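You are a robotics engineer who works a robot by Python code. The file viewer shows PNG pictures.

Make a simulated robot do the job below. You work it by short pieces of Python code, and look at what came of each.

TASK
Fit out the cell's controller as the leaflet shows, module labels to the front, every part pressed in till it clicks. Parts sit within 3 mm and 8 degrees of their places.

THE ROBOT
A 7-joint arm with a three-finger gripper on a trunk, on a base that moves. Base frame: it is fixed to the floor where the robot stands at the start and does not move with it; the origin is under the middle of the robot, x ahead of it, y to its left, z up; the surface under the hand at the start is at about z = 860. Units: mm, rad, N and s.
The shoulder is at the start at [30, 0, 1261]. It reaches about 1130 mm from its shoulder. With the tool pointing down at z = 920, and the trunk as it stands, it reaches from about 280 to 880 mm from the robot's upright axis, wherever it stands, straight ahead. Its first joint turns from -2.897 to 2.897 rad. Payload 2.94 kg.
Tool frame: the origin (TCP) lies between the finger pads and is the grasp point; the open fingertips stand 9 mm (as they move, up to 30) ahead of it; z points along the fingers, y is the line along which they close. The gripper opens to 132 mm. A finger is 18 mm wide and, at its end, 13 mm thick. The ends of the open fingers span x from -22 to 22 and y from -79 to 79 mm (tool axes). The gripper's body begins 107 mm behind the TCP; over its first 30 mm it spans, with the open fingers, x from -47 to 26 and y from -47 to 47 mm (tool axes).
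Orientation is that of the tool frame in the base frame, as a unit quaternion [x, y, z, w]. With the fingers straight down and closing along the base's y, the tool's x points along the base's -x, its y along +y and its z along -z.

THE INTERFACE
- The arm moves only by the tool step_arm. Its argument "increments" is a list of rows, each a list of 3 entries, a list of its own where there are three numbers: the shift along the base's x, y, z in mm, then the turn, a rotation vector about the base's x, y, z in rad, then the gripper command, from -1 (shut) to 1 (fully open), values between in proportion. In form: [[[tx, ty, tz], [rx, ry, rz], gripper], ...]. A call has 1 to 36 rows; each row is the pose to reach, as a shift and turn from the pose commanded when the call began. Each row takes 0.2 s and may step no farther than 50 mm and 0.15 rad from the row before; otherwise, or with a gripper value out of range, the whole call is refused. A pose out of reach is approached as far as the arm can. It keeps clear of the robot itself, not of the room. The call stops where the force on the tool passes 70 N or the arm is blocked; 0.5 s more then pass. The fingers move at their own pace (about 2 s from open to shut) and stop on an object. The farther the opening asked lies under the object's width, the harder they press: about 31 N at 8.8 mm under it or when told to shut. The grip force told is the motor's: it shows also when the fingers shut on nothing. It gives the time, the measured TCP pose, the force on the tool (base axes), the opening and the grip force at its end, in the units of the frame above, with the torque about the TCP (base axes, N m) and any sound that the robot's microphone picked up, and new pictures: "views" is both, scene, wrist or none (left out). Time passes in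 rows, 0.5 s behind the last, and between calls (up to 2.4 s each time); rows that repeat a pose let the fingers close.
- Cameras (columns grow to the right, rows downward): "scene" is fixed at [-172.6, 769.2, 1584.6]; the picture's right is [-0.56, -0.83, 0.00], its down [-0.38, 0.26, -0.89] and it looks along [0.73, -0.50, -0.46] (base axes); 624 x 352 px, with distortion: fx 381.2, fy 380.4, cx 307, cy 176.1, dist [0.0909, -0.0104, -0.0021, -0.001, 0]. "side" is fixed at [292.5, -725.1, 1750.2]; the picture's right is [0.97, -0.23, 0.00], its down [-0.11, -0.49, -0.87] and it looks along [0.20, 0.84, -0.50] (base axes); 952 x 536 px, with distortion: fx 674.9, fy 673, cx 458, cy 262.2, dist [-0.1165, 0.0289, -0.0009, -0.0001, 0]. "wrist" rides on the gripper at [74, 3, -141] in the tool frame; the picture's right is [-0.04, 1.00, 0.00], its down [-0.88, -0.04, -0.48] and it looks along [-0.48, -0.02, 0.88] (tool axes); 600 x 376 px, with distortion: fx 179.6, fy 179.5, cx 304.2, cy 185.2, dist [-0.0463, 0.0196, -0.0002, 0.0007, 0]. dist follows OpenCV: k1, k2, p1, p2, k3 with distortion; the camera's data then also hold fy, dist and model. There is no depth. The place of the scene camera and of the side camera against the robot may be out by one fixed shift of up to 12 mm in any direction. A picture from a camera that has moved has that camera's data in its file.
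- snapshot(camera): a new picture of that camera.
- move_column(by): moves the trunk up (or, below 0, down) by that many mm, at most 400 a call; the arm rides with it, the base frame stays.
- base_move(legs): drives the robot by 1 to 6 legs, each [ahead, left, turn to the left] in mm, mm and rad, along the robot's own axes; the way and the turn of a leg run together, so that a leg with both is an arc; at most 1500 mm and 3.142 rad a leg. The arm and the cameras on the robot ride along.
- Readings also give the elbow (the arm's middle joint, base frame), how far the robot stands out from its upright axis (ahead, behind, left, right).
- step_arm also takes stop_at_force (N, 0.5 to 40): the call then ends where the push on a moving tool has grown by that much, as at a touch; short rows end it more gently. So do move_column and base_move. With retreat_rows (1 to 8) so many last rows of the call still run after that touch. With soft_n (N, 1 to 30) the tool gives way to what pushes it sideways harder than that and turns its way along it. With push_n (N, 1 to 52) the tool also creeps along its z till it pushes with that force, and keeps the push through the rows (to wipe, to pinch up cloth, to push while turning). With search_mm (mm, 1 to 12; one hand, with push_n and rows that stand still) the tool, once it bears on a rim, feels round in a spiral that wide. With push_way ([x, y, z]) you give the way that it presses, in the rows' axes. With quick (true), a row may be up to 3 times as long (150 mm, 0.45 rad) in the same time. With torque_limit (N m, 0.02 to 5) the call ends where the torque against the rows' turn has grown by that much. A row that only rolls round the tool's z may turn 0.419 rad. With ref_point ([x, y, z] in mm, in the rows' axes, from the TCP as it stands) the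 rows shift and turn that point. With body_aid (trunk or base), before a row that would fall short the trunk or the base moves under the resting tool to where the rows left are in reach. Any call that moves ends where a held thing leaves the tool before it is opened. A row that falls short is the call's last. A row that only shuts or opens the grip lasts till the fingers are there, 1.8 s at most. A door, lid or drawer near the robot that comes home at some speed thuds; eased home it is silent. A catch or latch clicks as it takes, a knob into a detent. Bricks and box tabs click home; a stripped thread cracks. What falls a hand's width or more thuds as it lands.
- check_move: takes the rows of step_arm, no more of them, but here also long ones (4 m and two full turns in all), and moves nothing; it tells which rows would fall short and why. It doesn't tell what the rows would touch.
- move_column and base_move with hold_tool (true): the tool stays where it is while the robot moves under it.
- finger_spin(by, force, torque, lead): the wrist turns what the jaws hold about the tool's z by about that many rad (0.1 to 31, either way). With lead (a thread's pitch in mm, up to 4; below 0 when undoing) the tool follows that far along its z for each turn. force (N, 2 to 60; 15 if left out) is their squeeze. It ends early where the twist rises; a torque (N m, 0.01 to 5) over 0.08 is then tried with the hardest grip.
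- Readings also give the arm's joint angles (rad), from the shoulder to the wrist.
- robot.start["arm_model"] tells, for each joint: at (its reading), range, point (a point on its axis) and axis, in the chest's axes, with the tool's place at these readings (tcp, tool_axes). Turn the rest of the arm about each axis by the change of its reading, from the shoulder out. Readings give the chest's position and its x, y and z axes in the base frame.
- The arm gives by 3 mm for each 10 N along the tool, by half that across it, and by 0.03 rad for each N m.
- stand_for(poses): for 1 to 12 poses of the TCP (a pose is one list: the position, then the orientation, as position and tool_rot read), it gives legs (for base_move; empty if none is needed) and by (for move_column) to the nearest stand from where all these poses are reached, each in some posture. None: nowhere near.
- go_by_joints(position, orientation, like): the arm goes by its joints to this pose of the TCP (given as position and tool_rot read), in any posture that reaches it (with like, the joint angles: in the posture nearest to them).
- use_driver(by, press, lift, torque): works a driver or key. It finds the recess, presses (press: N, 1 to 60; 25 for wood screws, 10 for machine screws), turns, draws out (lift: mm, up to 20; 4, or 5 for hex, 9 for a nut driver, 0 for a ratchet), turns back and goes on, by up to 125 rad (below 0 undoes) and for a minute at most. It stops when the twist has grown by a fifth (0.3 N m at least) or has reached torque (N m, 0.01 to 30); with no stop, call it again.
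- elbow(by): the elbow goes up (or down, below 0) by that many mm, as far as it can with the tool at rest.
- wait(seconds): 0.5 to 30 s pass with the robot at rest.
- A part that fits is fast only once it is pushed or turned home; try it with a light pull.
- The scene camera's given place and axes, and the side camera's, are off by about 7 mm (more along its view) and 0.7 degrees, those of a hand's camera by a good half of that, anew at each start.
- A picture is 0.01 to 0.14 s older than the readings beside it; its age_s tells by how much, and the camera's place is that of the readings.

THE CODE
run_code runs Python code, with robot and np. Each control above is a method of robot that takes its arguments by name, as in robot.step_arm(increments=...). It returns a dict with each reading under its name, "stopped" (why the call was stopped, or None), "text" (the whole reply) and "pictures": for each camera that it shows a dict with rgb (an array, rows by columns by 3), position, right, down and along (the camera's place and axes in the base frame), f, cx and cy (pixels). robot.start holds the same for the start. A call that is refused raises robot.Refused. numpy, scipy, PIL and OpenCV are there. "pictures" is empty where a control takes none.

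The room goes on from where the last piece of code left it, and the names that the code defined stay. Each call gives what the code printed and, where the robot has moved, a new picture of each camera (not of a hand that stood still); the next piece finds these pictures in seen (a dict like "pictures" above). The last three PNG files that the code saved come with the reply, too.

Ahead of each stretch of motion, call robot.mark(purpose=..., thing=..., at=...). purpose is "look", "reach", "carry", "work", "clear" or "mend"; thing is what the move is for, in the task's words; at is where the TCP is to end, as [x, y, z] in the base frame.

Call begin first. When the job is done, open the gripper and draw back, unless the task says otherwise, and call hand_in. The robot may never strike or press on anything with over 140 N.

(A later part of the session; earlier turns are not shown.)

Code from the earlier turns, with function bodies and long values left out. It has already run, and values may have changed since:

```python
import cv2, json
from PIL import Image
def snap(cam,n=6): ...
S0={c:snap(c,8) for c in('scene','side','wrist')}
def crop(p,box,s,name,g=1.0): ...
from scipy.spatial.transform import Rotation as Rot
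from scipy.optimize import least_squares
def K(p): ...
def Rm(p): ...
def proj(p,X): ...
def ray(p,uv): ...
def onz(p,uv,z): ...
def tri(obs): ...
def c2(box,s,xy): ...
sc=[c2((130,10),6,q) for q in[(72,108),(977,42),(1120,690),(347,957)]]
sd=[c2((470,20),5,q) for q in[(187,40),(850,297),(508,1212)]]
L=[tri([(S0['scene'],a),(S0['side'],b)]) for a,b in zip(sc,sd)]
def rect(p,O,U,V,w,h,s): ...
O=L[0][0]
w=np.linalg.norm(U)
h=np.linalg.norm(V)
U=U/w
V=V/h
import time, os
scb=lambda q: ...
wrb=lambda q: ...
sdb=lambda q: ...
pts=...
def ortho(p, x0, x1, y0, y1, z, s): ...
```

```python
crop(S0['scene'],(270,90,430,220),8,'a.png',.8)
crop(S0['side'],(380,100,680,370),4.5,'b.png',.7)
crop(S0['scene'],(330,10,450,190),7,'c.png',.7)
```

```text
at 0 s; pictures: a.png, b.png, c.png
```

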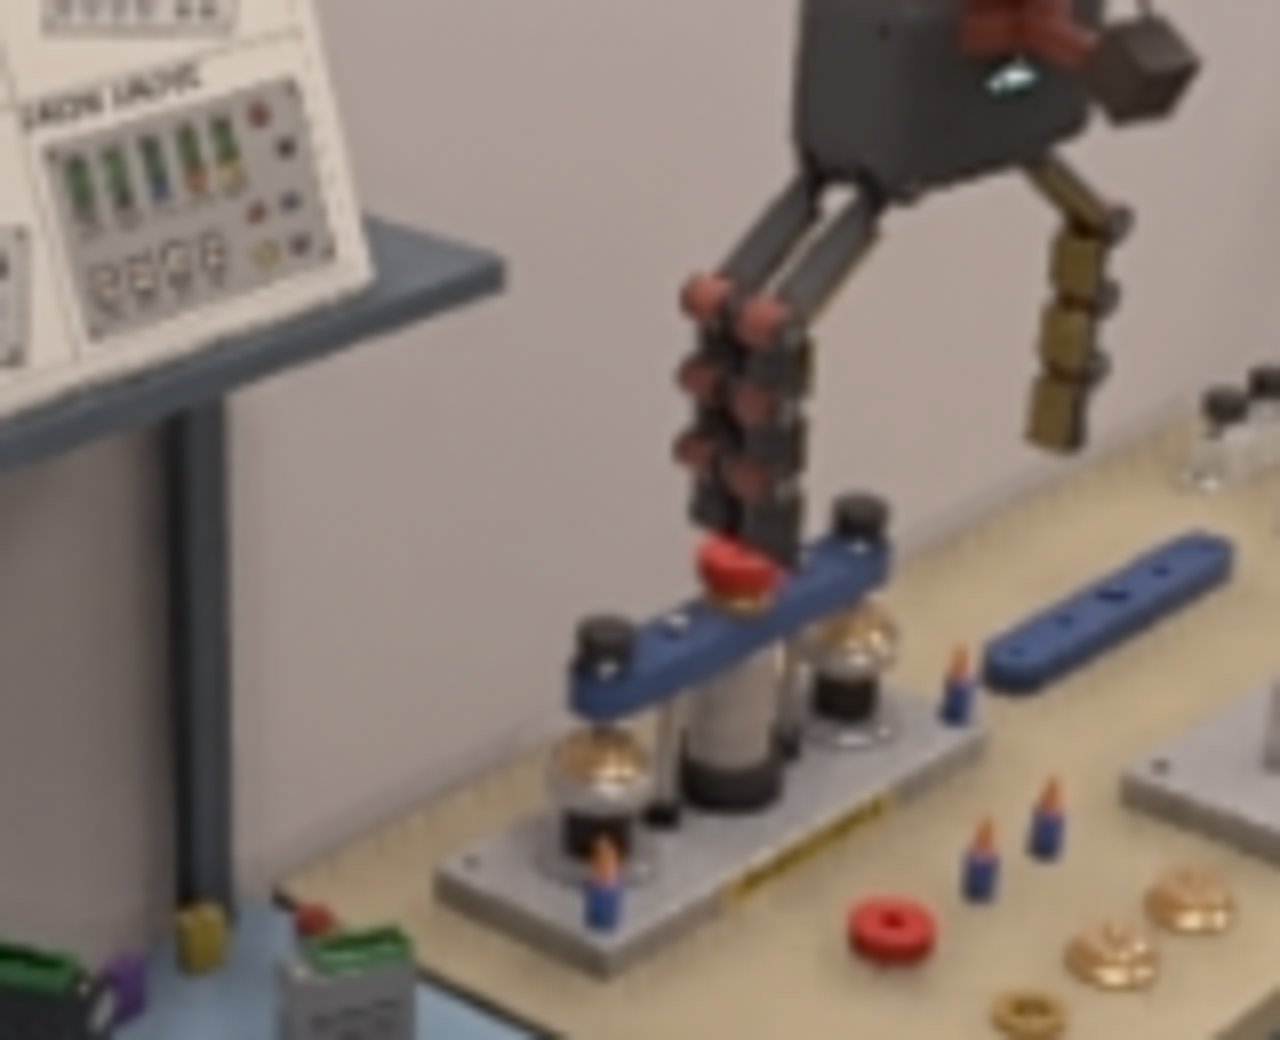

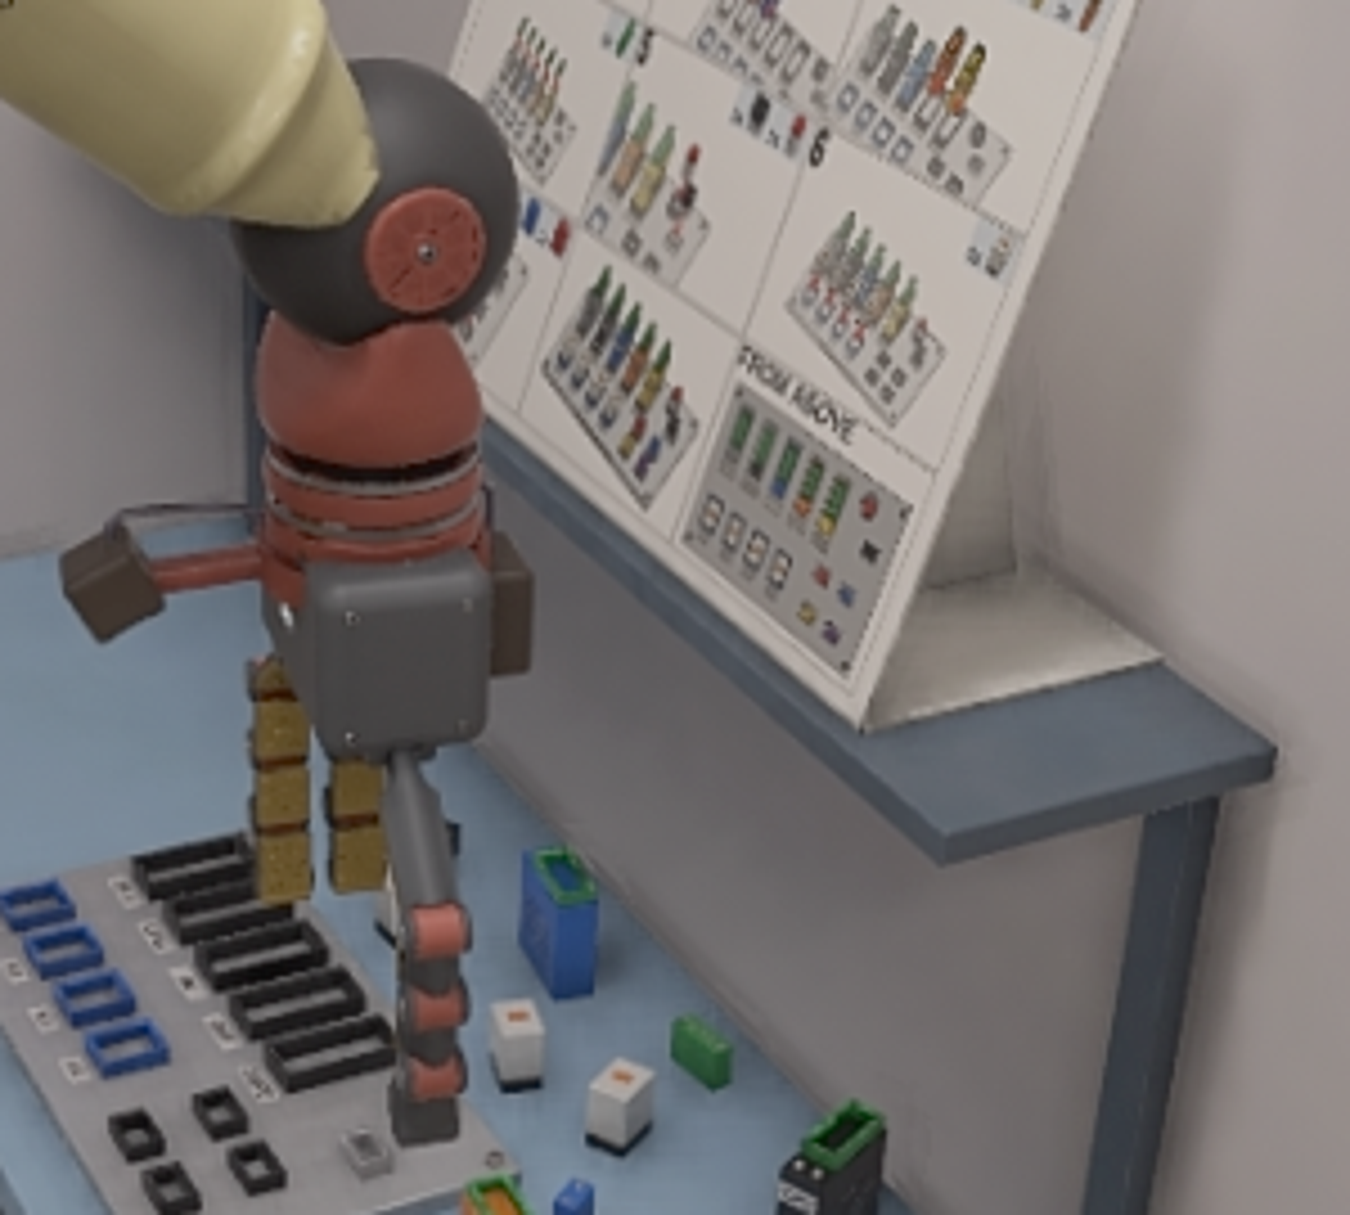

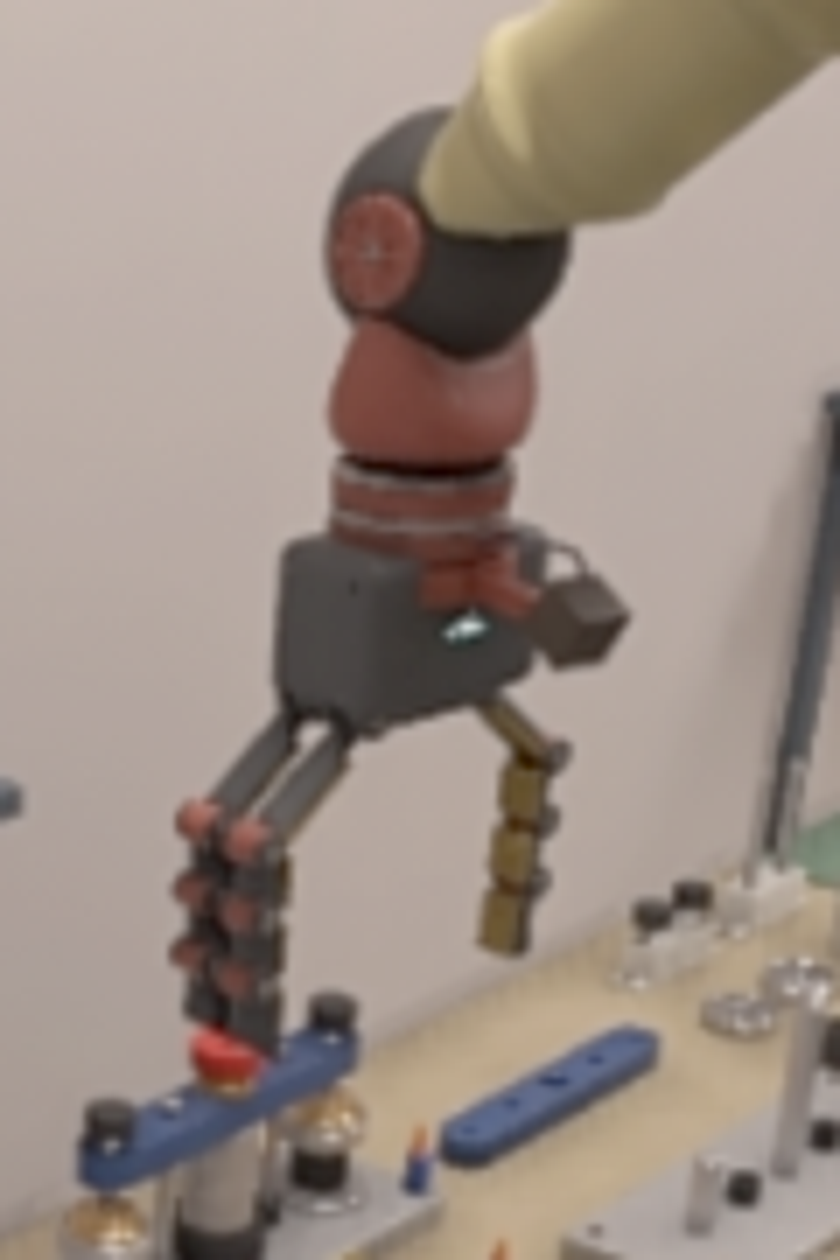

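```python
A=lambda q:c2((270,90),8,q); B=lambda q:c2((380,100),4.5,q); C=lambda q:c2((330,10),7,q)
print('shelf FR top',tri([(S0['scene'],A((504,258))),(S0['side'],B((945,836)))]))
print('shelf FR bot',tri([(S0['scene'],A((504,289))),(S0['side'],B((944,864)))]))
print('shelf BR top',onz(S0['side'],B((1275,748)),1207))
print('wrist ball',tri([(S0['scene'],C((449,230))),(S0['side'],B((376,200)))]))
for c,px in (('scene',245/7),('side',288/4.5)):
    d=np.linalg.norm(np.array([489,59,1452])-S0[c]['position']); print(c,px*d/S0[c]['f'])
print('tip',proj(S0['side'],[[489.8,59.6-72,1174.6],[489.8,59.6,1451.6],[416,63,1324]]), B((425,1135)),B((376,200)),B((112,580)))
print('tip',proj(S0['scene'],[[489.8,59.6-72,1174.6],[489.8,59.6,1451.6],[416,63,1324]]), C((505,948)),C((449,230)),C((580,620)))
# shelf edge in wrist image
Image.fromarray(S0['wrist']['rgb']).resize((1500,940),Image.BICUBIC).save('a.png')
```

```text
shelf FR top (array([ 688.39514201,   86.63088984, 1203.07668559]), [array([0., 0.]), array([ 0.1, -0.1])])
shelf FR bot (array([ 688.79116527,   86.26182153, 1191.21036606]), [array([-0.1, -0.1]), array([-0.2,  0.3])])
shelf BR top [[ 825.42281715  109.25703922 1207.        ]]
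wrist ball (array([ 484.60386142,   77.96242234, 1450.46261647]), [array([-0.1, -0.3]), array([-0.2,  0.5])])
scene 89.94534297309306
side 81.70420432928007
tip [[481.06575111 356.8535296 ]
 [470.3248987  148.29872688]
 [415.31107123 242.02741687]] [474.05555556 351.83333333] [463.16666667 144.05555556] [404.5 228.5]
tip [[404.42585643 144.25256676]
 [397.68982489  40.56606616]
 [413.41387485 102.21342851]] [401.71428571 145.        ] [393.71428571  42.42857143] [412.42857143  98.14285714]
at 0 s; pictures: a.png
```

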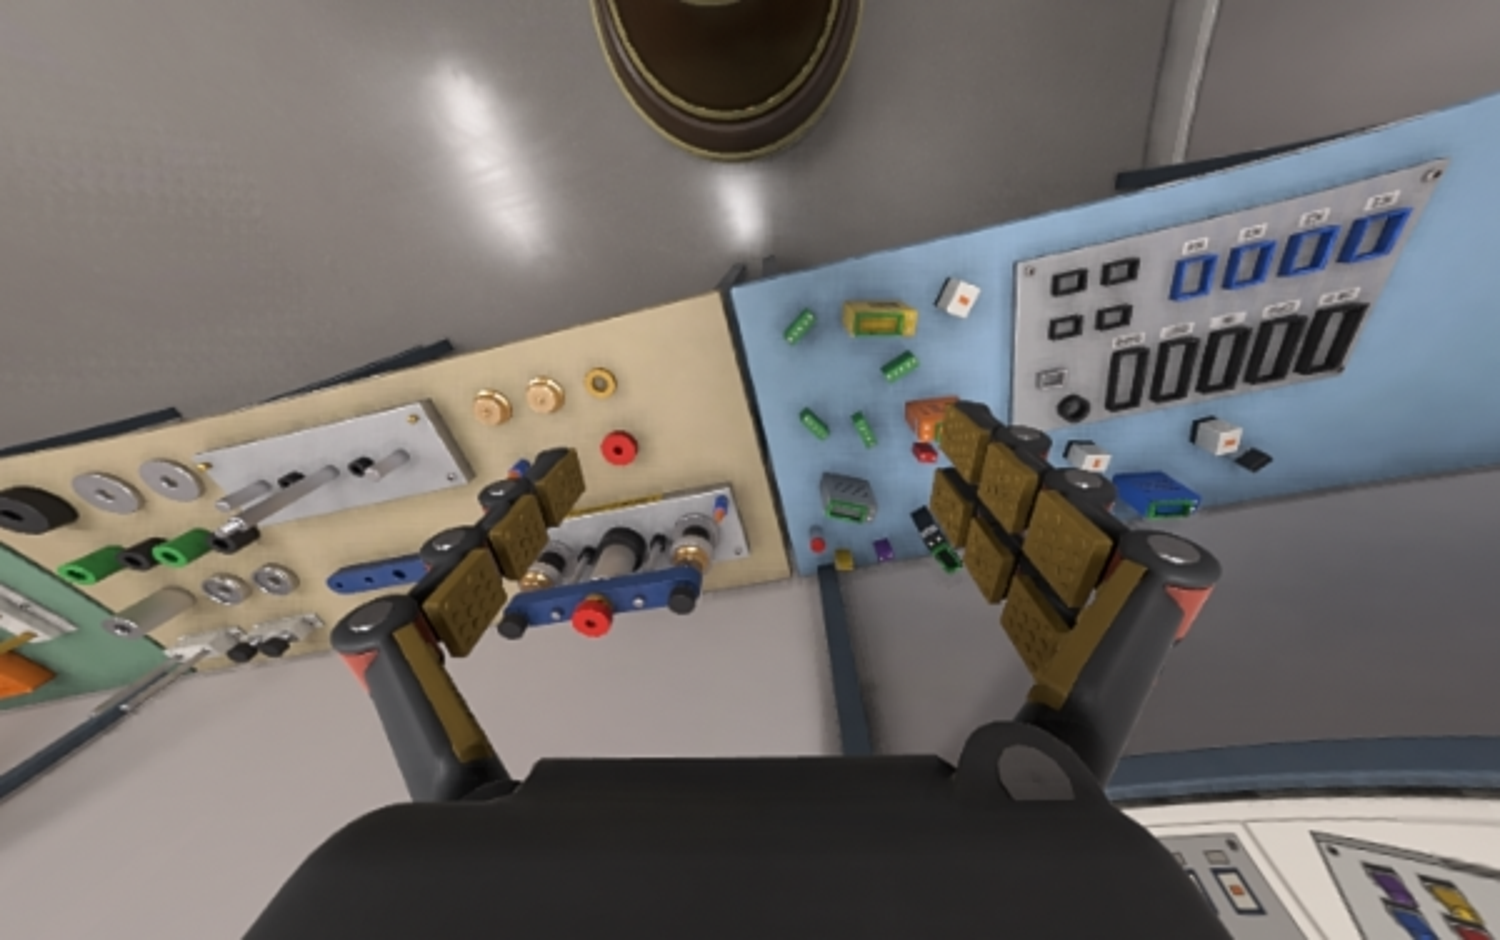

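```python
W=lambda q:c2((0,0),2.5,q)
obs={'FR':dict(scene=scb((929,541)),wrist=wrb((609,291)),side=sdb((332,592))),
'BR':dict(scene=scb((687,374)),side=sdb((700,488))),
'FL':dict(wrist=wrb((1414,100)),side=sdb((98,203))),
'BL':dict(scene=scb((96,729)),wrist=wrb((1226,488))),
'K4':dict(scene=scb((618,662)),wrist=wrb((945,305)),side=sdb((289,357))),
'K1':dict(scene=scb((327,863)),wrist=wrb((1310,222)),side=sdb((188,200))),
'relA':dict(scene=scb((1019,418)),wrist=wrb((479,351)),side=sdb((415,647))),
'relB':dict(scene=scb((511,361)),wrist=wrb((744,677)),side=sdb((725,329))),
'relC':dict(scene=scb((587,285)),side=sdb((842,396))),
'relD':dict(scene=scb((254,497)),wrist=wrb((1010,635))),
'bat':dict(scene=scb((895,86)),wrist=wrb((185,841)),side=sdb((1224,752))),
'tc':dict(scene=scb((1362,333)),wrist=wrb((14,327))),
'pl1':dict(scene=scb((1220,308)),wrist=wrb((150,403)),side=sdb((570,933))),
'pl2':dict(scene=scb((1010,335)),wrist=wrb((352,488)),side=sdb((615,725))),
'pl3':dict(scene=scb((977,245)),wrist=wrb((279,611)),side=sdb((814,750))),
'pl4':dict(scene=scb((1066,220)),wrist=wrb((178,600)),side=sdb((835,852))),
'pl5':dict(scene=scb((469,283)),side=sdb((932,350))),
'fy':dict(scene=scb((811,84)),wrist=wrb((239,880)),side=sdb((1275,685))),
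'fp':dict(scene=scb((757,123)),wrist=wrb((320,860)),side=sdb((1190,609))),
'fb':dict(scene=scb((749,293)),side=sdb((788,527))),
'fr':dict(wrist=wrb((405,661)),side=sdb((833,610))),
'my':dict(scene=scb((1136,297)),wrist=wrb((307,399)),side=sdb((498,726))),
'mg':dict(scene=scb((927,109)),wrist=wrb((243,775)),side=sdb((1027,673))),
'mb':dict(scene=scb((315,325)),wrist=wrb((889,770)),side=sdb((777,170))),
'mk':dict(scene=scb((680,120)),wrist=wrb((447,868)),side=sdb((1087,457))),
'mo':dict(scene=scb((868,250)),side=sdb((709,540))),
'usb':dict(scene=scb((116,515)),wrist=wrb((1076,680))),
'shelf':dict(scene=A((504,258)),side=B((945,836))),
'L0':dict(scene=sc[0],side=sd[0]),'L1':dict(scene=sc[1],side=sd[1]),'L2':dict(scene=sc[2],side=sd[2]),
}
known=[((489.8,59.6-72.5,1174.6),dict(side=B((425,1135)),scene=C((505,948)))),((489.0,59.3,1451.6),dict(side=B((376,200)),scene=C((449,230))))]
def adj(p,d):
    q=dict(p); R=Rm(p)@Rot.from_rotvec(d[3:]).as_matrix().T
    q['position']=p['position']+d[:3]; q['right'],q['down'],q['along']=R; return q
names=list(obs); cams=['scene','side','wrist']
X0=np.array([tri([(S0[c],u) for c,u in obs[k].items()])[0] for k in names])
def res(x):
    cs={c:adj(S0[c],x[6*i:6*i+6]) for i,c in enumerate(cams)}; X=x[18:].reshape(-1,3); r=[]
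    for k,Xk in zip(names,X):
        for c,u in obs[k].items(): r+=list((proj(cs[c],Xk)-u)/.4)
    for Xk,o in known:
        for c,u in o.items(): r+=list((proj(cs[c],Xk)-u)/1.0)
    for i,s in enumerate((9,9,3)): r+=list(x[6*i:6*i+3]/s)
    for i,s in enumerate((.01,.01,.006)): r+=list(x[6*i+3:6*i+6]/s)
    z=lambda k:X[names.index(k),2]
    for g in(['FR','BR','FL','BL'],['relA','relB','relC','relD'],['pl1','pl2','pl3','pl4','pl5'],['fy','fp','fb','fr'],['my','mg','mb','mk','mo'],['K1','K4']):
        zz=np.array([z(k) for k in g]); r+=list((zz-zz.mean())/.3)
    r.append((z('tc')-860)/4)
    return np.array(r)
s=least_squares(res,np.r_[np.zeros(18),X0.ravel()],loss='soft_l1',x_scale=np.r_[np.tile([1,1,1,.001,.001,.001],3),np.ones(X0.size)])
print(s.cost,np.round(s.x[:18].reshape(3,6),4))
X=dict(zip(names,s.x[18:].reshape(-1,3)))
S0a={c:adj(S0[c],s.x[6*i:6*i+6]) for i,c in enumerate(cams)}
d=(X['FL']-X['FR'])+(X['BL']-X['BR']); th=np.arctan2(-d[0],d[1]); print(np.degrees(th))
def uv_(P): return np.array([P[0]*np.cos(th)+P[1]*np.sin(th),-P[0]*np.sin(th)+P[1]*np.cos(th),P[2]])
for k in names: print(k,np.round(X[k],1),np.round(uv_(X[k]),1),[np.round(proj(S0a[c],X[k])-u,1).tolist() for c,u in obs[k].items()])
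print(onz(S0a['side'],[(315,237),(435,212)],860))
```

```text
19.561754053067858 [[-4.8250e+00  4.2700e-02  2.8814e+00  1.1000e-03 -4.5000e-03 -6.5000e-03]
 [ 9.9900e-01 -3.4756e+00 -1.7391e+00 -3.9000e-03 -4.0000e-04 -9.2000e-03]
 [-2.9382e+00  3.5896e+00 -1.6755e+00 -1.3400e-02  1.1000e-03  4.9000e-03]]
10.46095076522487
FR [457.7 307.2 874.3] [505.9 219.  874.3] [[0.0, -0.2], [-0.0, -0.1], [-0.0, -0.1]]
BR [619.1 337.2 874.4] [670.1 219.2 874.4] [[0.1, 0.2], [0.1, -0.0]]
FL [401.9 610.3 874.4] [506.  527.2 874.4] [[0.1, 0.1], [0.0, 0.2]]
BL [562.9 641.1 874.4] [669.9 528.3 874.4] [[0.1, 0.3], [0.0, 0.3]]
K4 [467.2 458.7 881.7] [542.7 366.3 881.7] [[-0.1, -0.1], [-0.1, -0.2], [0.0, -0.0]]
K1 [442.4 593.8 881.7] [542.8 503.6 881.7] [[-0.0, -0.0], [-0.1, -0.0], [-0.1, -0.2]]
relA [478.7 241.2 897.1] [514.5 150.3 897.1] [[-0.1, 0.0], [-0.2, -0.4], [0.2, -0.3]]
relB [651.6 414.6 897.1] [716.1 289.4 897.1] [[-0.1, 0.1], [-0.2, -0.1], [0.1, -0.2]]
relC [685.6 355.6 897.1] [738.8 225.2 897.1] [[-0.0, -0.1], [-0.0, 0.0]]
relD [631.1 548.5 897.1] [720.2 424.8 897.1] [[0.0, 0.1], [-0.0, 0.1]]
bat [757.  115.5 893.8] [765.4 -23.9 893.8] [[0.2, 0.1], [0.1, 0.0], [0.1, -0.0]]
tc [466.6  29.2 861.1] [464.2 -56.  861.1] [[-0.4, 0.0], [-0.2, -0.2]]
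pl1 [502.1  94.2 883.5] [510.9   1.5 883.5] [[-0.0, -0.2], [0.0, 0.4], [-0.4, 0.1]]
pl2 [545.3 194.8 883.5] [571.6  92.6 883.5] [[-0.1, -0.3], [0.0, -0.2], [0.0, -0.0]]
pl3 [613.6 163.5 883.5] [633.   49.4 883.5] [[0.1, 0.3], [0.1, 0.6], [-0.1, 0.2]]
pl4 [604.9 110.1 883.5] [614.8  -1.6 883.5] [[0.2, 0.2], [0.4, 0.3], [-0.0, 0.2]]
pl5 [740.3 395.6 883.5] [799.9 254.6 883.5] [[-0.1, -0.3], [-0.1, 0.1]]
fy [793.4 150.2 888.9] [807.5   3.7 888.9] [[0.2, 0.2], [0.0, 0.2], [-0.0, -0.1]]
fp [778.5 199.1 888.9] [801.7  54.4 888.9] [[-0.4, -0.2], [-0.0, 0.1], [-0.2, 0.3]]
fb [641.3 287.  888.9] [682.8 165.8 888.9] [[0.1, 0.1], [0.1, -0.1]]
fr [642.5 232.7 888.9] [674.1 112.2 888.9] [[0.1, 0.4], [-0.2, 0.2]]
my [492.7 160.  924.1] [513.6  67.9 924.1] [[-0.0, -0.3], [0.3, -0.3], [0.2, 0.2]]
mg [687.5 142.6 924.1] [701.9  15.4 924.1] [[0.2, -0.1], [0.3, -0.4], [0.3, -0.0]]
mb [697.2 490.7 924.1] [774.7 355.9 924.1] [[0.0, 0.0], [0.1, 0.1], [-0.0, 0.1]]
mk [756.1 260.  924.1] [790.7 118.4 924.1] [[-0.2, -0.1], [-0.5, -0.2], [-0.1, -0.3]]
mo [595.3 245.  924.1] [629.9 132.8 924.1] [[0.2, 0.3], [0.1, -0.1]]
usb [660.8 599.9 893.5] [758.7 469.9 893.5] [[-0.1, -0.2], [-0.1, -0.3]]
shelf [ 693.8   70.8 1202.8] [ 695.1  -56.3 1202.8] [[0.1, 0.2], [0.0, -0.1]]
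L0 [ 703.3  563.7 1494.5] [ 793.9  426.7 1494.5] [[-0.0, -0.0], [-0.0, 0.0]]
L1 [ 778.9  154.2 1494.7] [ 793.9   10.3 1494.7] [[-0.1, -0.3], [-0.0, 0.2]]
L2 [ 689.   135.7 1208.4] [ 702.2    8.4 1208.4] [[0.1, 0.3], [0.1, -0.1]]
[[ 294.32271735  992.44442072  860.        ]
 [ 656.70960698 1071.10416489  860.        ]]
at 0 s; pictures: none, as the robot has not moved
```

```python
TH=np.radians(10.46); RB=Rot.from_euler('z',TH).as_matrix()   # bench -> base
def tob(p):
    q=dict(p); q['position']=RB.T@p['position']
    for k in('right','down','along'): q[k]=RB.T@np.asarray(p[k])
    return q
V0={c:tob(S0a[c]) for c in cams}
def orthog(p,u0,u1,v0,v1,z,s,g=.75,grid=10):
    a=ortho(p,u0,u1,v0,v1,z,s); a=(255*(a/255.)**g).astype(np.uint8).copy()
    o=a.copy()
    for u in range(int(np.ceil(u0/grid))*grid,int(u1),grid):
        y=int(round((u1-u)*s)); cv2.line(o,(0,y),(a.shape[1],y),(255,255,255),1)
    for v in range(int(np.ceil(v0/grid))*grid,int(v1),grid):
        x=int(round((v1-v)*s)); cv2.line(o,(x,0),(x,a.shape[0]),(255,255,255),1)
    a=cv2.addWeighted(a,.82,o,.18,0)
    for u in range(int(np.ceil(u0/grid/2))*grid*2,int(u1),grid*2): cv2.putText(a,str(u),(2,int((u1-u)*s)+4),0,.45,(255,255,0),1)
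    for v in range(int(np.ceil(v0/grid/2))*grid*2,int(v1),grid*2): cv2.putText(a,str(v),(int((v1-v)*s)-14,12),0,.45,(255,255,0),1)
    return a
for n,f in(('scene','a.png'),('side','b.png'),('wrist','c.png')):
    Image.fromarray(orthog(V0[n],485,695,195,550,882,4)).save(f)
```

```text
at 0 s; pictures: a.png, b.png, c.png
```

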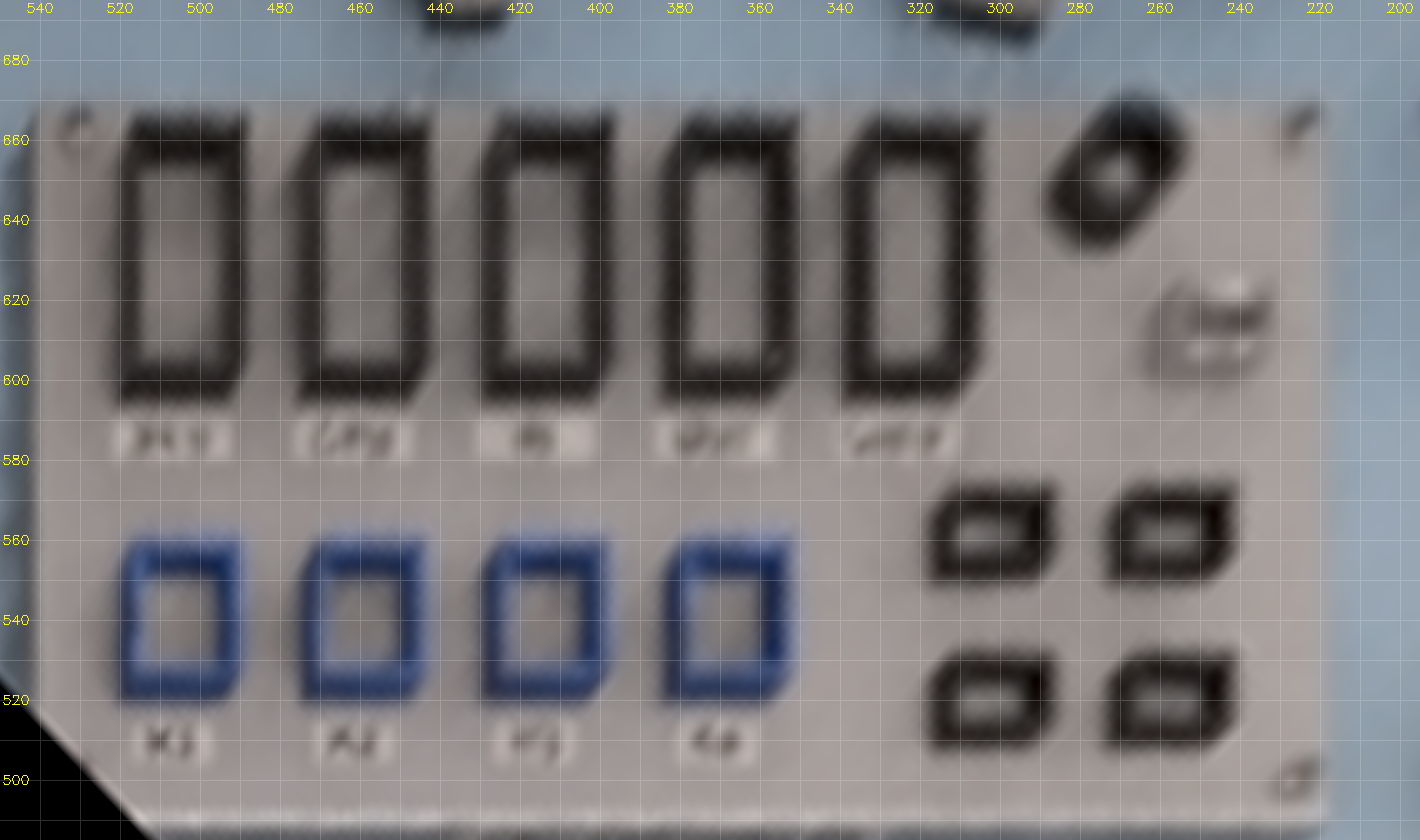

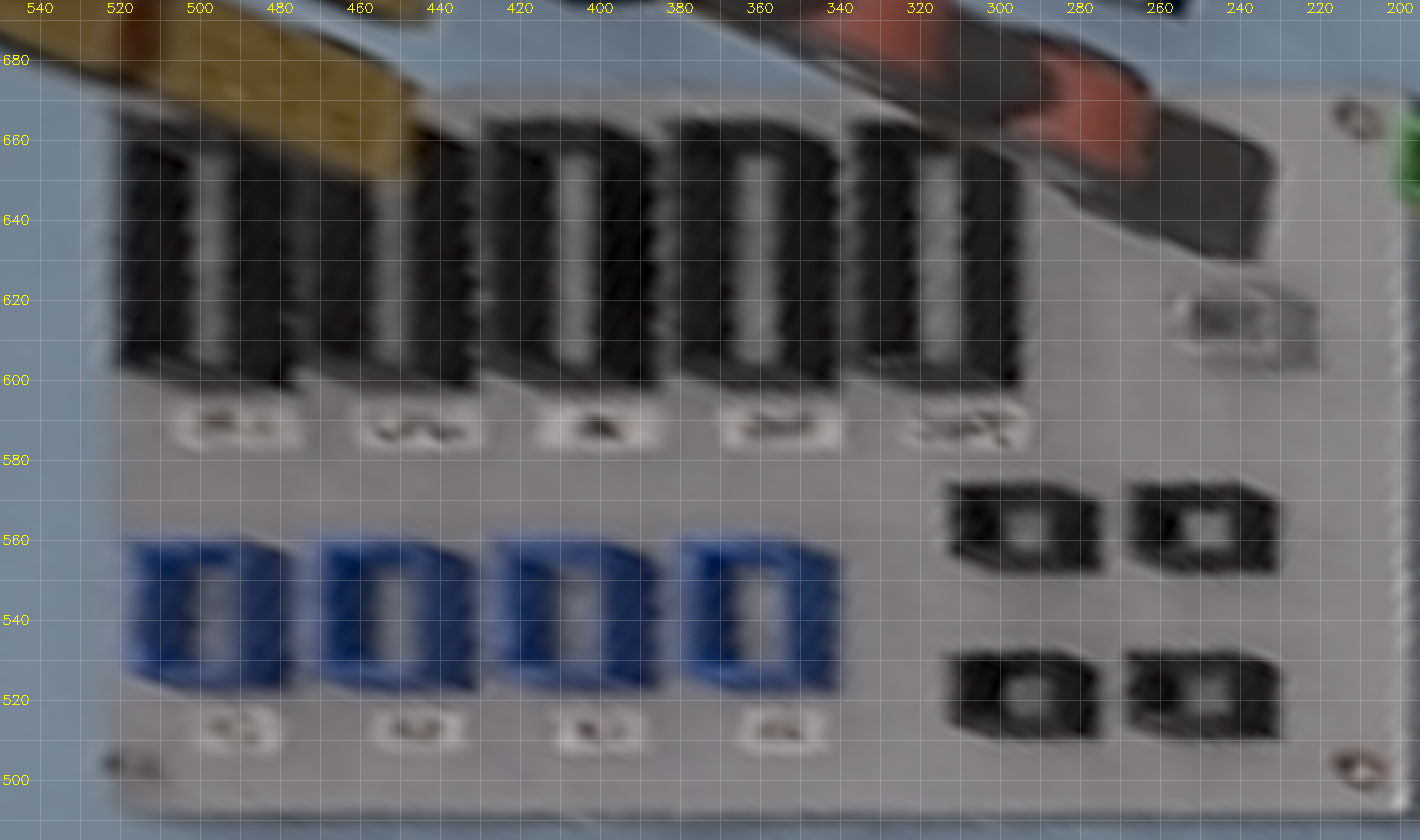

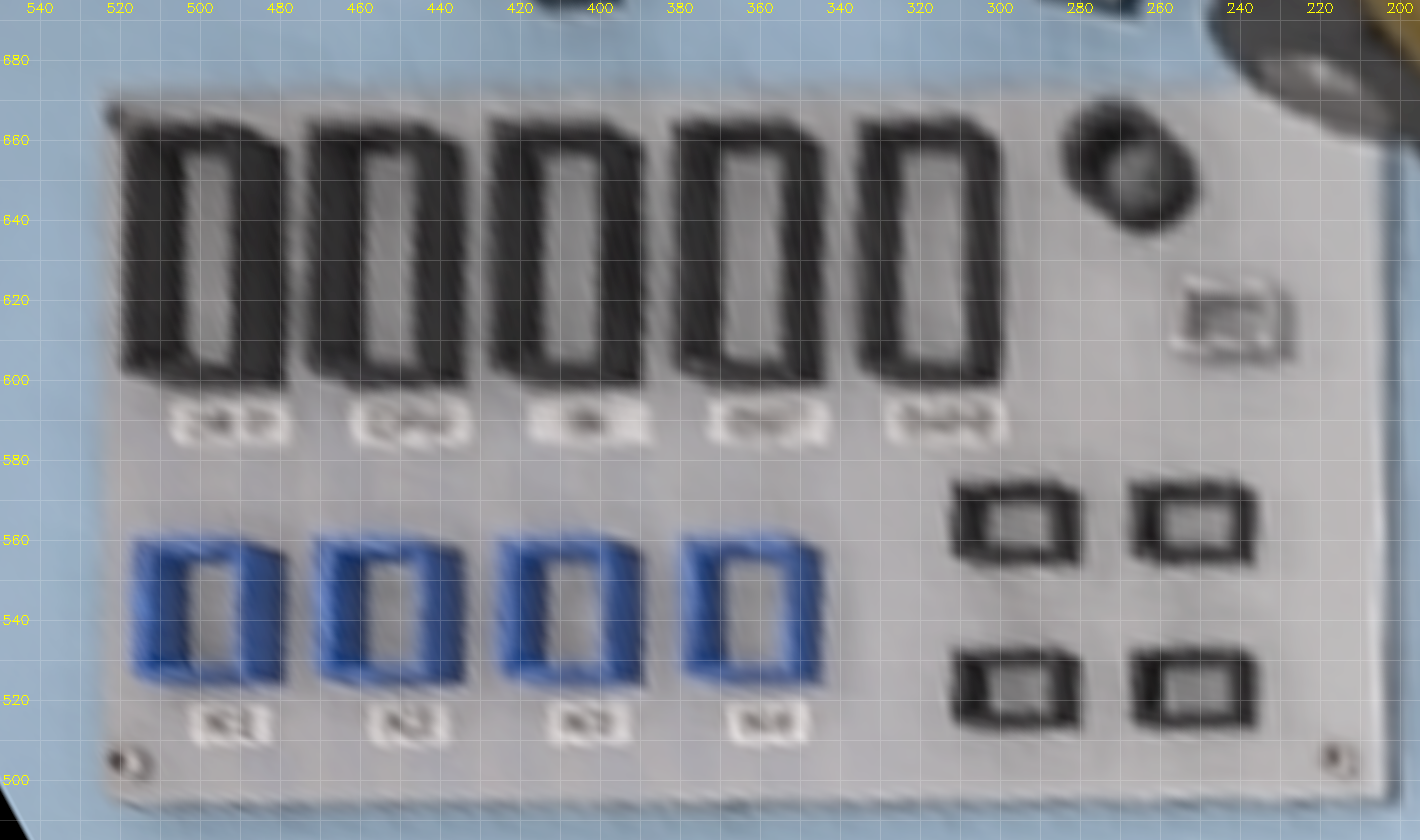

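```python
lib=r'''
import numpy as np, cv2
from scipy.spatial.transform import Rotation as Rot
def R2(a): c,s=np.cos(a),np.sin(a); return np.array([[c,-s,0],[s,c,0],[0,0,1.]])
# a face = (Nx3 vertices counter-clockwise seen from outside, group name)
def prism(poly,z0,z1,name,top=True,grp=None):
    poly=np.asarray(poly,float); n=len(poly); F=[]
    if top: F.append((np.c_[poly,np.full(n,z1)],name+'T'))
    for i in range(n):
        a,b=poly[i],poly[(i+1)%n]
        F.append((np.array([[*a,z0],[*b,z0],[*b,z1],[*a,z1]]),name+str(i if grp is None else i//grp)))
    return F
def rc(cx,cy,l,w): return np.array([[cx+l/2,cy-w/2],[cx+l/2,cy+w/2],[cx-l/2,cy+w/2],[cx-l/2,cy-w/2]])
def circ(cx,cy,d,n=20): a=np.arange(n)*2*np.pi/n; return np.c_[cx+d/2*np.cos(a),cy+d/2*np.sin(a)]
def box(cx,cy,l,w,z0,z1,name): return prism(rc(cx,cy,l,w),z0,z1,name)
def flat(poly,z,name): return [(np.c_[poly,np.full(len(poly),z)],name)]
def ring(po,pi,z0,z1,name,grp=None,floor=True):
    F=prism(po,z0,z1,name+'o',False,grp)+prism(pi[::-1],z0,z1,name+'i',False,grp); n=len(po)
    for i in range(n):
        j=(i+1)%n; F.append((np.c_[np.array([po[i],po[j],pi[j],pi[i]]),np.full(4,z1)],name+'T'))
    if floor: F+=flat(pi,z0+.05,name+'F')
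    return F
def frame(cx,cy,l,w,t,z0,z1,name): return ring(rc(cx,cy,l,w),rc(cx,cy,l-2*t,w-2*t),z0,z1,name)
def place(F,R,t): return [(v@R.T+t,g) for v,g in F]
def put(F,u,v,yaw,z=0): return place(F,R2(yaw),np.array([u,v,z]))
class View:
    "a patch of a picture to be matched by a drawn model"
    def __init__(s,p,F,margin=4,ss=4,mask=None,sig=.7,hp=2.5,groups=None):
        s.p=p; s.ss=ss; s.sig=sig; s.hp=hp
        uv=proj(p,np.concatenate([v for v,g in F])); H,W=p['rgb'].shape[:2]; m=margin+6
        s.x0=int(max(0,uv[:,0].min()-m)); s.y0=int(max(0,uv[:,1].min()-m)); s.x1=int(min(W,uv[:,0].max()+m+1)); s.y1=int(min(H,uv[:,1].max()+m+1))
        s.w,s.h=s.x1-s.x0,s.y1-s.y0; s.ok=s.w>8 and s.h>8
        if not s.ok: return
        s.img=p['rgb'][s.y0:s.y1,s.x0:s.x1].astype(np.float32)
        xs=(np.arange(s.w*ss)+.5)/ss-.5+s.x0; ys=(np.arange(s.h*ss)+.5)/ss-.5+s.y0
        g=np.stack(np.meshgrid(xs,ys),-1).reshape(-1,1,2)
        s.n=cv2.undistortPoints(g,K(p),np.array(p['dist'],float)).reshape(s.h*ss,s.w*ss,2).astype(np.float32)
        ids,names=s.draw(F,p)
        m=cv2.resize((ids>0).astype(np.float32),(s.w,s.h),interpolation=cv2.INTER_AREA)>0
        s.m=cv2.dilate(m.astype(np.uint8),cv2.getStructuringElement(cv2.MORPH_ELLIPSE,(2*margin+1,)*2))>0
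        if mask is not None: s.m&=~mask[s.y0:s.y1,s.x0:s.x1]
        s.mf=s.m.astype(np.float32); s.den=cv2.GaussianBlur(s.mf,(0,0),hp)+1e-6
        s.y=s.high(s.img)[s.m]; s.ok=s.m.sum()>30
    def high(s,a):
        if a.ndim==3: return a-cv2.GaussianBlur(a*s.mf[...,None],(0,0),s.hp)/s.den[...,None]
        return a-cv2.GaussianBlur(a*s.mf,(0,0),s.hp)/s.den
    def draw(s,F,p):
        ss=s.ss; Hh,Ww=s.h*ss,s.w*ss; zb=np.zeros((Hh,Ww),np.float32); ids=np.zeros((Hh,Ww),np.int16); names={}
        R=Rm(p); allv=np.concatenate([v for v,g in F]); UV=(proj(p,allv)-[s.x0-.5,s.y0-.5])*ss-.5; Cc=(allv-p['position'])@R.T; k=0
        for v,g in F:
            n=len(v); c=Cc[k:k+n]; q=UV[k:k+n]; k+=n
            e1=c[1]-c[0]; e2=c[2]-c[1]
            nn=np.array([e1[1]*e2[2]-e1[2]*e2[1],e1[2]*e2[0]-e1[0]*e2[2],e1[0]*e2[1]-e1[1]*e2[0]]); d=nn@c[0]
            if d>=0 or c[:,2].min()<5: continue
            a0,b0=np.maximum(np.floor(q.min(0)).astype(int)-2,0); a1,b1=np.minimum(np.ceil(q.max(0)).astype(int)+3,[Ww,Hh])
            if a1<=a0 or b1<=b0: continue
            x=s.n[b0:b1,a0:a1,0]; y=s.n[b0:b1,a0:a1,1]; pn=(c[:,:2]/c[:,2:]).astype(np.float32)
            iz=np.float32(nn[0]/d)*x+np.float32(nn[1]/d)*y+np.float32(nn[2]/d); ins=iz>zb[b0:b1,a0:a1]
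            for i in range(n):
                A_,B_=pn[i],pn[(i+1)%n]; ins&=(B_[0]-A_[0])*(y-A_[1])-(B_[1]-A_[1])*(x-A_[0])<=0
            zb[b0:b1,a0:a1][ins]=iz[ins]; ids[b0:b1,a0:a1][ins]=names.setdefault(g,len(names)+1)
        return ids,names
    def res(s,F,p=None,full=False):
        p=p or s.p; ids,names=s.draw(F,p); n=len(names)+1; ss=s.ss
        if not hasattr(s,'pix'): s.pix=((np.arange(s.h*ss)//ss)[:,None]*s.w+(np.arange(s.w*ss)//ss)[None,:]).ravel()
        cov=np.bincount(ids.ravel().astype(np.int64)*(s.w*s.h)+s.pix,minlength=n*s.w*s.h).reshape(n,s.h,s.w).astype(np.float32)/ss**2
        cb=[cv2.GaussianBlur(c,(0,0),s.sig) for c in cov[1:]]
        if not cb: return s.y.ravel()
        Am=np.stack([s.high(c)[s.m] for c in cb],1).astype(float)
        col=np.linalg.solve(Am.T@Am+.02*np.eye(n-1),Am.T@s.y); r=s.y-Am@col
        if full: return r,col,names,cb
        return r.ravel()
def lm(f,x0,step,it=12,c=12.,prior=None,verbose=False):
    "robust Gauss-Newton; f gives picture residuals, prior(x) gives unit residuals"
    x=np.array(x0,float); step=np.broadcast_to(np.array(step,float),x.shape); lam=1e-3
    pr=prior or (lambda x:np.zeros(0))
    def cost(r,x): return (2*c*c*(np.sqrt(1+(r/c)**2)-1)).sum()/SIG**2+(pr(x)**2).sum()
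    r=f(x); cst=cost(r,x)
    for k in range(it):
        J=[];Jp=[]
        for i in range(len(x)):
            d=np.zeros(len(x)); d[i]=step[i]; J.append((f(x+d)-f(x-d))/2); Jp.append((pr(x+d)-pr(x-d))/2)
        J=np.array(J).T; Jp=np.array(Jp).T; w=1/np.sqrt(1+(r/c)**2)/SIG**2
        H=J.T@(J*w[:,None])+Jp.T@Jp; g=J.T@(r*w)+Jp.T@pr(x); good=False
        for t in range(5):
            dx=-np.linalg.solve(H+lam*np.diag(np.diag(H))+1e-6*np.eye(len(x)),g)
            xn=x+dx*step; rn=f(xn); cn=cost(rn,xn)
            if cn<cst:
                for mlt in(2,3):
                    x2=x+mlt*dx*step; r2=f(x2); c2_=cost(r2,x2)
                    if c2_<cn: xn,rn,cn=x2,r2,c2_
                    else: break
                good=True; lam/=4; break
            lam=lam*8+1e-2
        if not good: break
        mv=np.abs((xn-x)/step).max(); x,r,cst=xn,rn,cn
        if verbose: print(k,cst,mv)
        if mv<.08: break
    sd=np.sqrt(np.diag(np.linalg.inv(H+1e-6*np.eye(len(x)))))*step
    return x,sd,np.sqrt((r**2).mean())
SIG=20.
def overlay(p,F,box_=None,s=6,g=.8,margin=10,col=(255,255,0)):
    if box_ is None:
        uv=proj(p,np.concatenate([v for v,g_ in F])); H,W=p['rgb'].shape[:2]
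        box_=(int(max(0,uv[:,0].min()-margin)),int(max(0,uv[:,1].min()-margin)),int(min(W,uv[:,0].max()+margin)),int(min(H,uv[:,1].max()+margin)))
    a=p['rgb'][box_[1]:box_[3],box_[0]:box_[2]]
    a=cv2.resize((255*(a/255.)**g).astype(np.uint8),None,fx=s,fy=s,interpolation=cv2.INTER_CUBIC)
    v=View.__new__(View); v.ss=s; v.x0,v.y0,v.x1,v.y1=box_; v.w,v.h=box_[2]-box_[0],box_[3]-box_[1]
    xs=(np.arange(v.w*s)+.5)/s-.5+v.x0; ys=(np.arange(v.h*s)+.5)/s-.5+v.y0
    v.n=cv2.undistortPoints(np.stack(np.meshgrid(xs,ys),-1).reshape(-1,1,2),K(p),np.array(p['dist'],float)).reshape(v.h*s,v.w*s,2).astype(np.float32)
    ids,_=v.draw(F,p); e=np.zeros(ids.shape,bool); e[1:]|=ids[1:]!=ids[:-1]; e[:,1:]|=ids[:,1:]!=ids[:,:-1]
    a[e]=(.35*a[e]+.65*np.array(col)).astype(np.uint8); return a
def sheet(ims,name,width=1500):
    rows=[];cur=[];w=0
    for im in ims:
        if cur and w+im.shape[1]>width: rows.append(cur);cur=[];w=0
        cur.append(im); w+=im.shape[1]+4
    rows.append(cur); Wd=max(sum(i.shape[1]+4 for i in r) for r in rows); Ht=sum(max(i.shape[0] for i in r)+4 for r in rows)
    o=np.zeros((Ht,Wd,3),np.uint8); y=0
    for r in rows:
        x=0
        for i in r: o[y:y+i.shape[0],x:x+i.shape[1]]=i; x+=i.shape[1]+4
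        y+=max(i.shape[0] for i in r)+4
    Image.fromarray(o).save(name)
'''
exec(lib)
D=dict(bu=588,bv=373.5,byaw=0,zb=873,zt=861,pitch=45.8,mu=46,mv=130.5,ml=64,mw=30,mt=3.5,mh=9,ru=-45,rv=130.1,rl=35,rw=28,rt=3.5,rh=8,
 fu=-23,fv=-74,fdu=42,fdv=45.5,fl=18,fw=26,ft=3,fh=8,uu=28,uv=-129.5,ul=17,uw=22,ut=3,uh=8,cu=69,cv=-103.5,cd=27,ct=3.5,ch=14)
def socks(D):
    S={}
    for i in range(5): S['M%d'%i]=(D['mu'],D['mv']-i*D['pitch'])
    for i in range(4): S['K%d'%i]=(D['ru'],D['rv']-i*D['pitch'])
    for i in range(4): S['F%d'%i]=(D['fu']-D['fdu']*(i//2),D['fv']-D['fdv']*(i%2))
    S['U']=(D['uu'],D['uv']); S['C']=(D['cu'],D['cv']); return S
def sockF(D,k):
    a,b=socks(D)[k]; t=k[0]
    if t=='C': F=ring(circ(a,b,D['cd']),circ(a,b,D['cd']-2*D['ct']),0,D['ch'],k,5)
    else:
        q={'M':'m','K':'r','F':'f','U':'u'}[t]; F=frame(a,b,D[q+'l'],D[q+'w'],D[q+'t'],0,D[q+'h'],k)
    return put(F,D['bu'],D['bv'],D['byaw'],D['zb'])
Fall=sum([sockF(D,k) for k in socks(D)],[])
t=time.time()
sheet([overlay(V0['scene'],Fall,s=8)],'a.png');sheet([overlay(V0['side'],Fall,s=9)],'b.png');sheet([overlay(V0['wrist'],Fall,s=8)],'c.png')
v=View(V0['wrist'],sockF(D,'M2'));t=time.time();r=v.res(sockF(D,'M2'));print(time.time()-t,r.std(),v.y.std())
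```

```text
0.0290987491607666 16.14359373134195 26.998306
at 0 s; pictures: a.png, b.png, c.png
```

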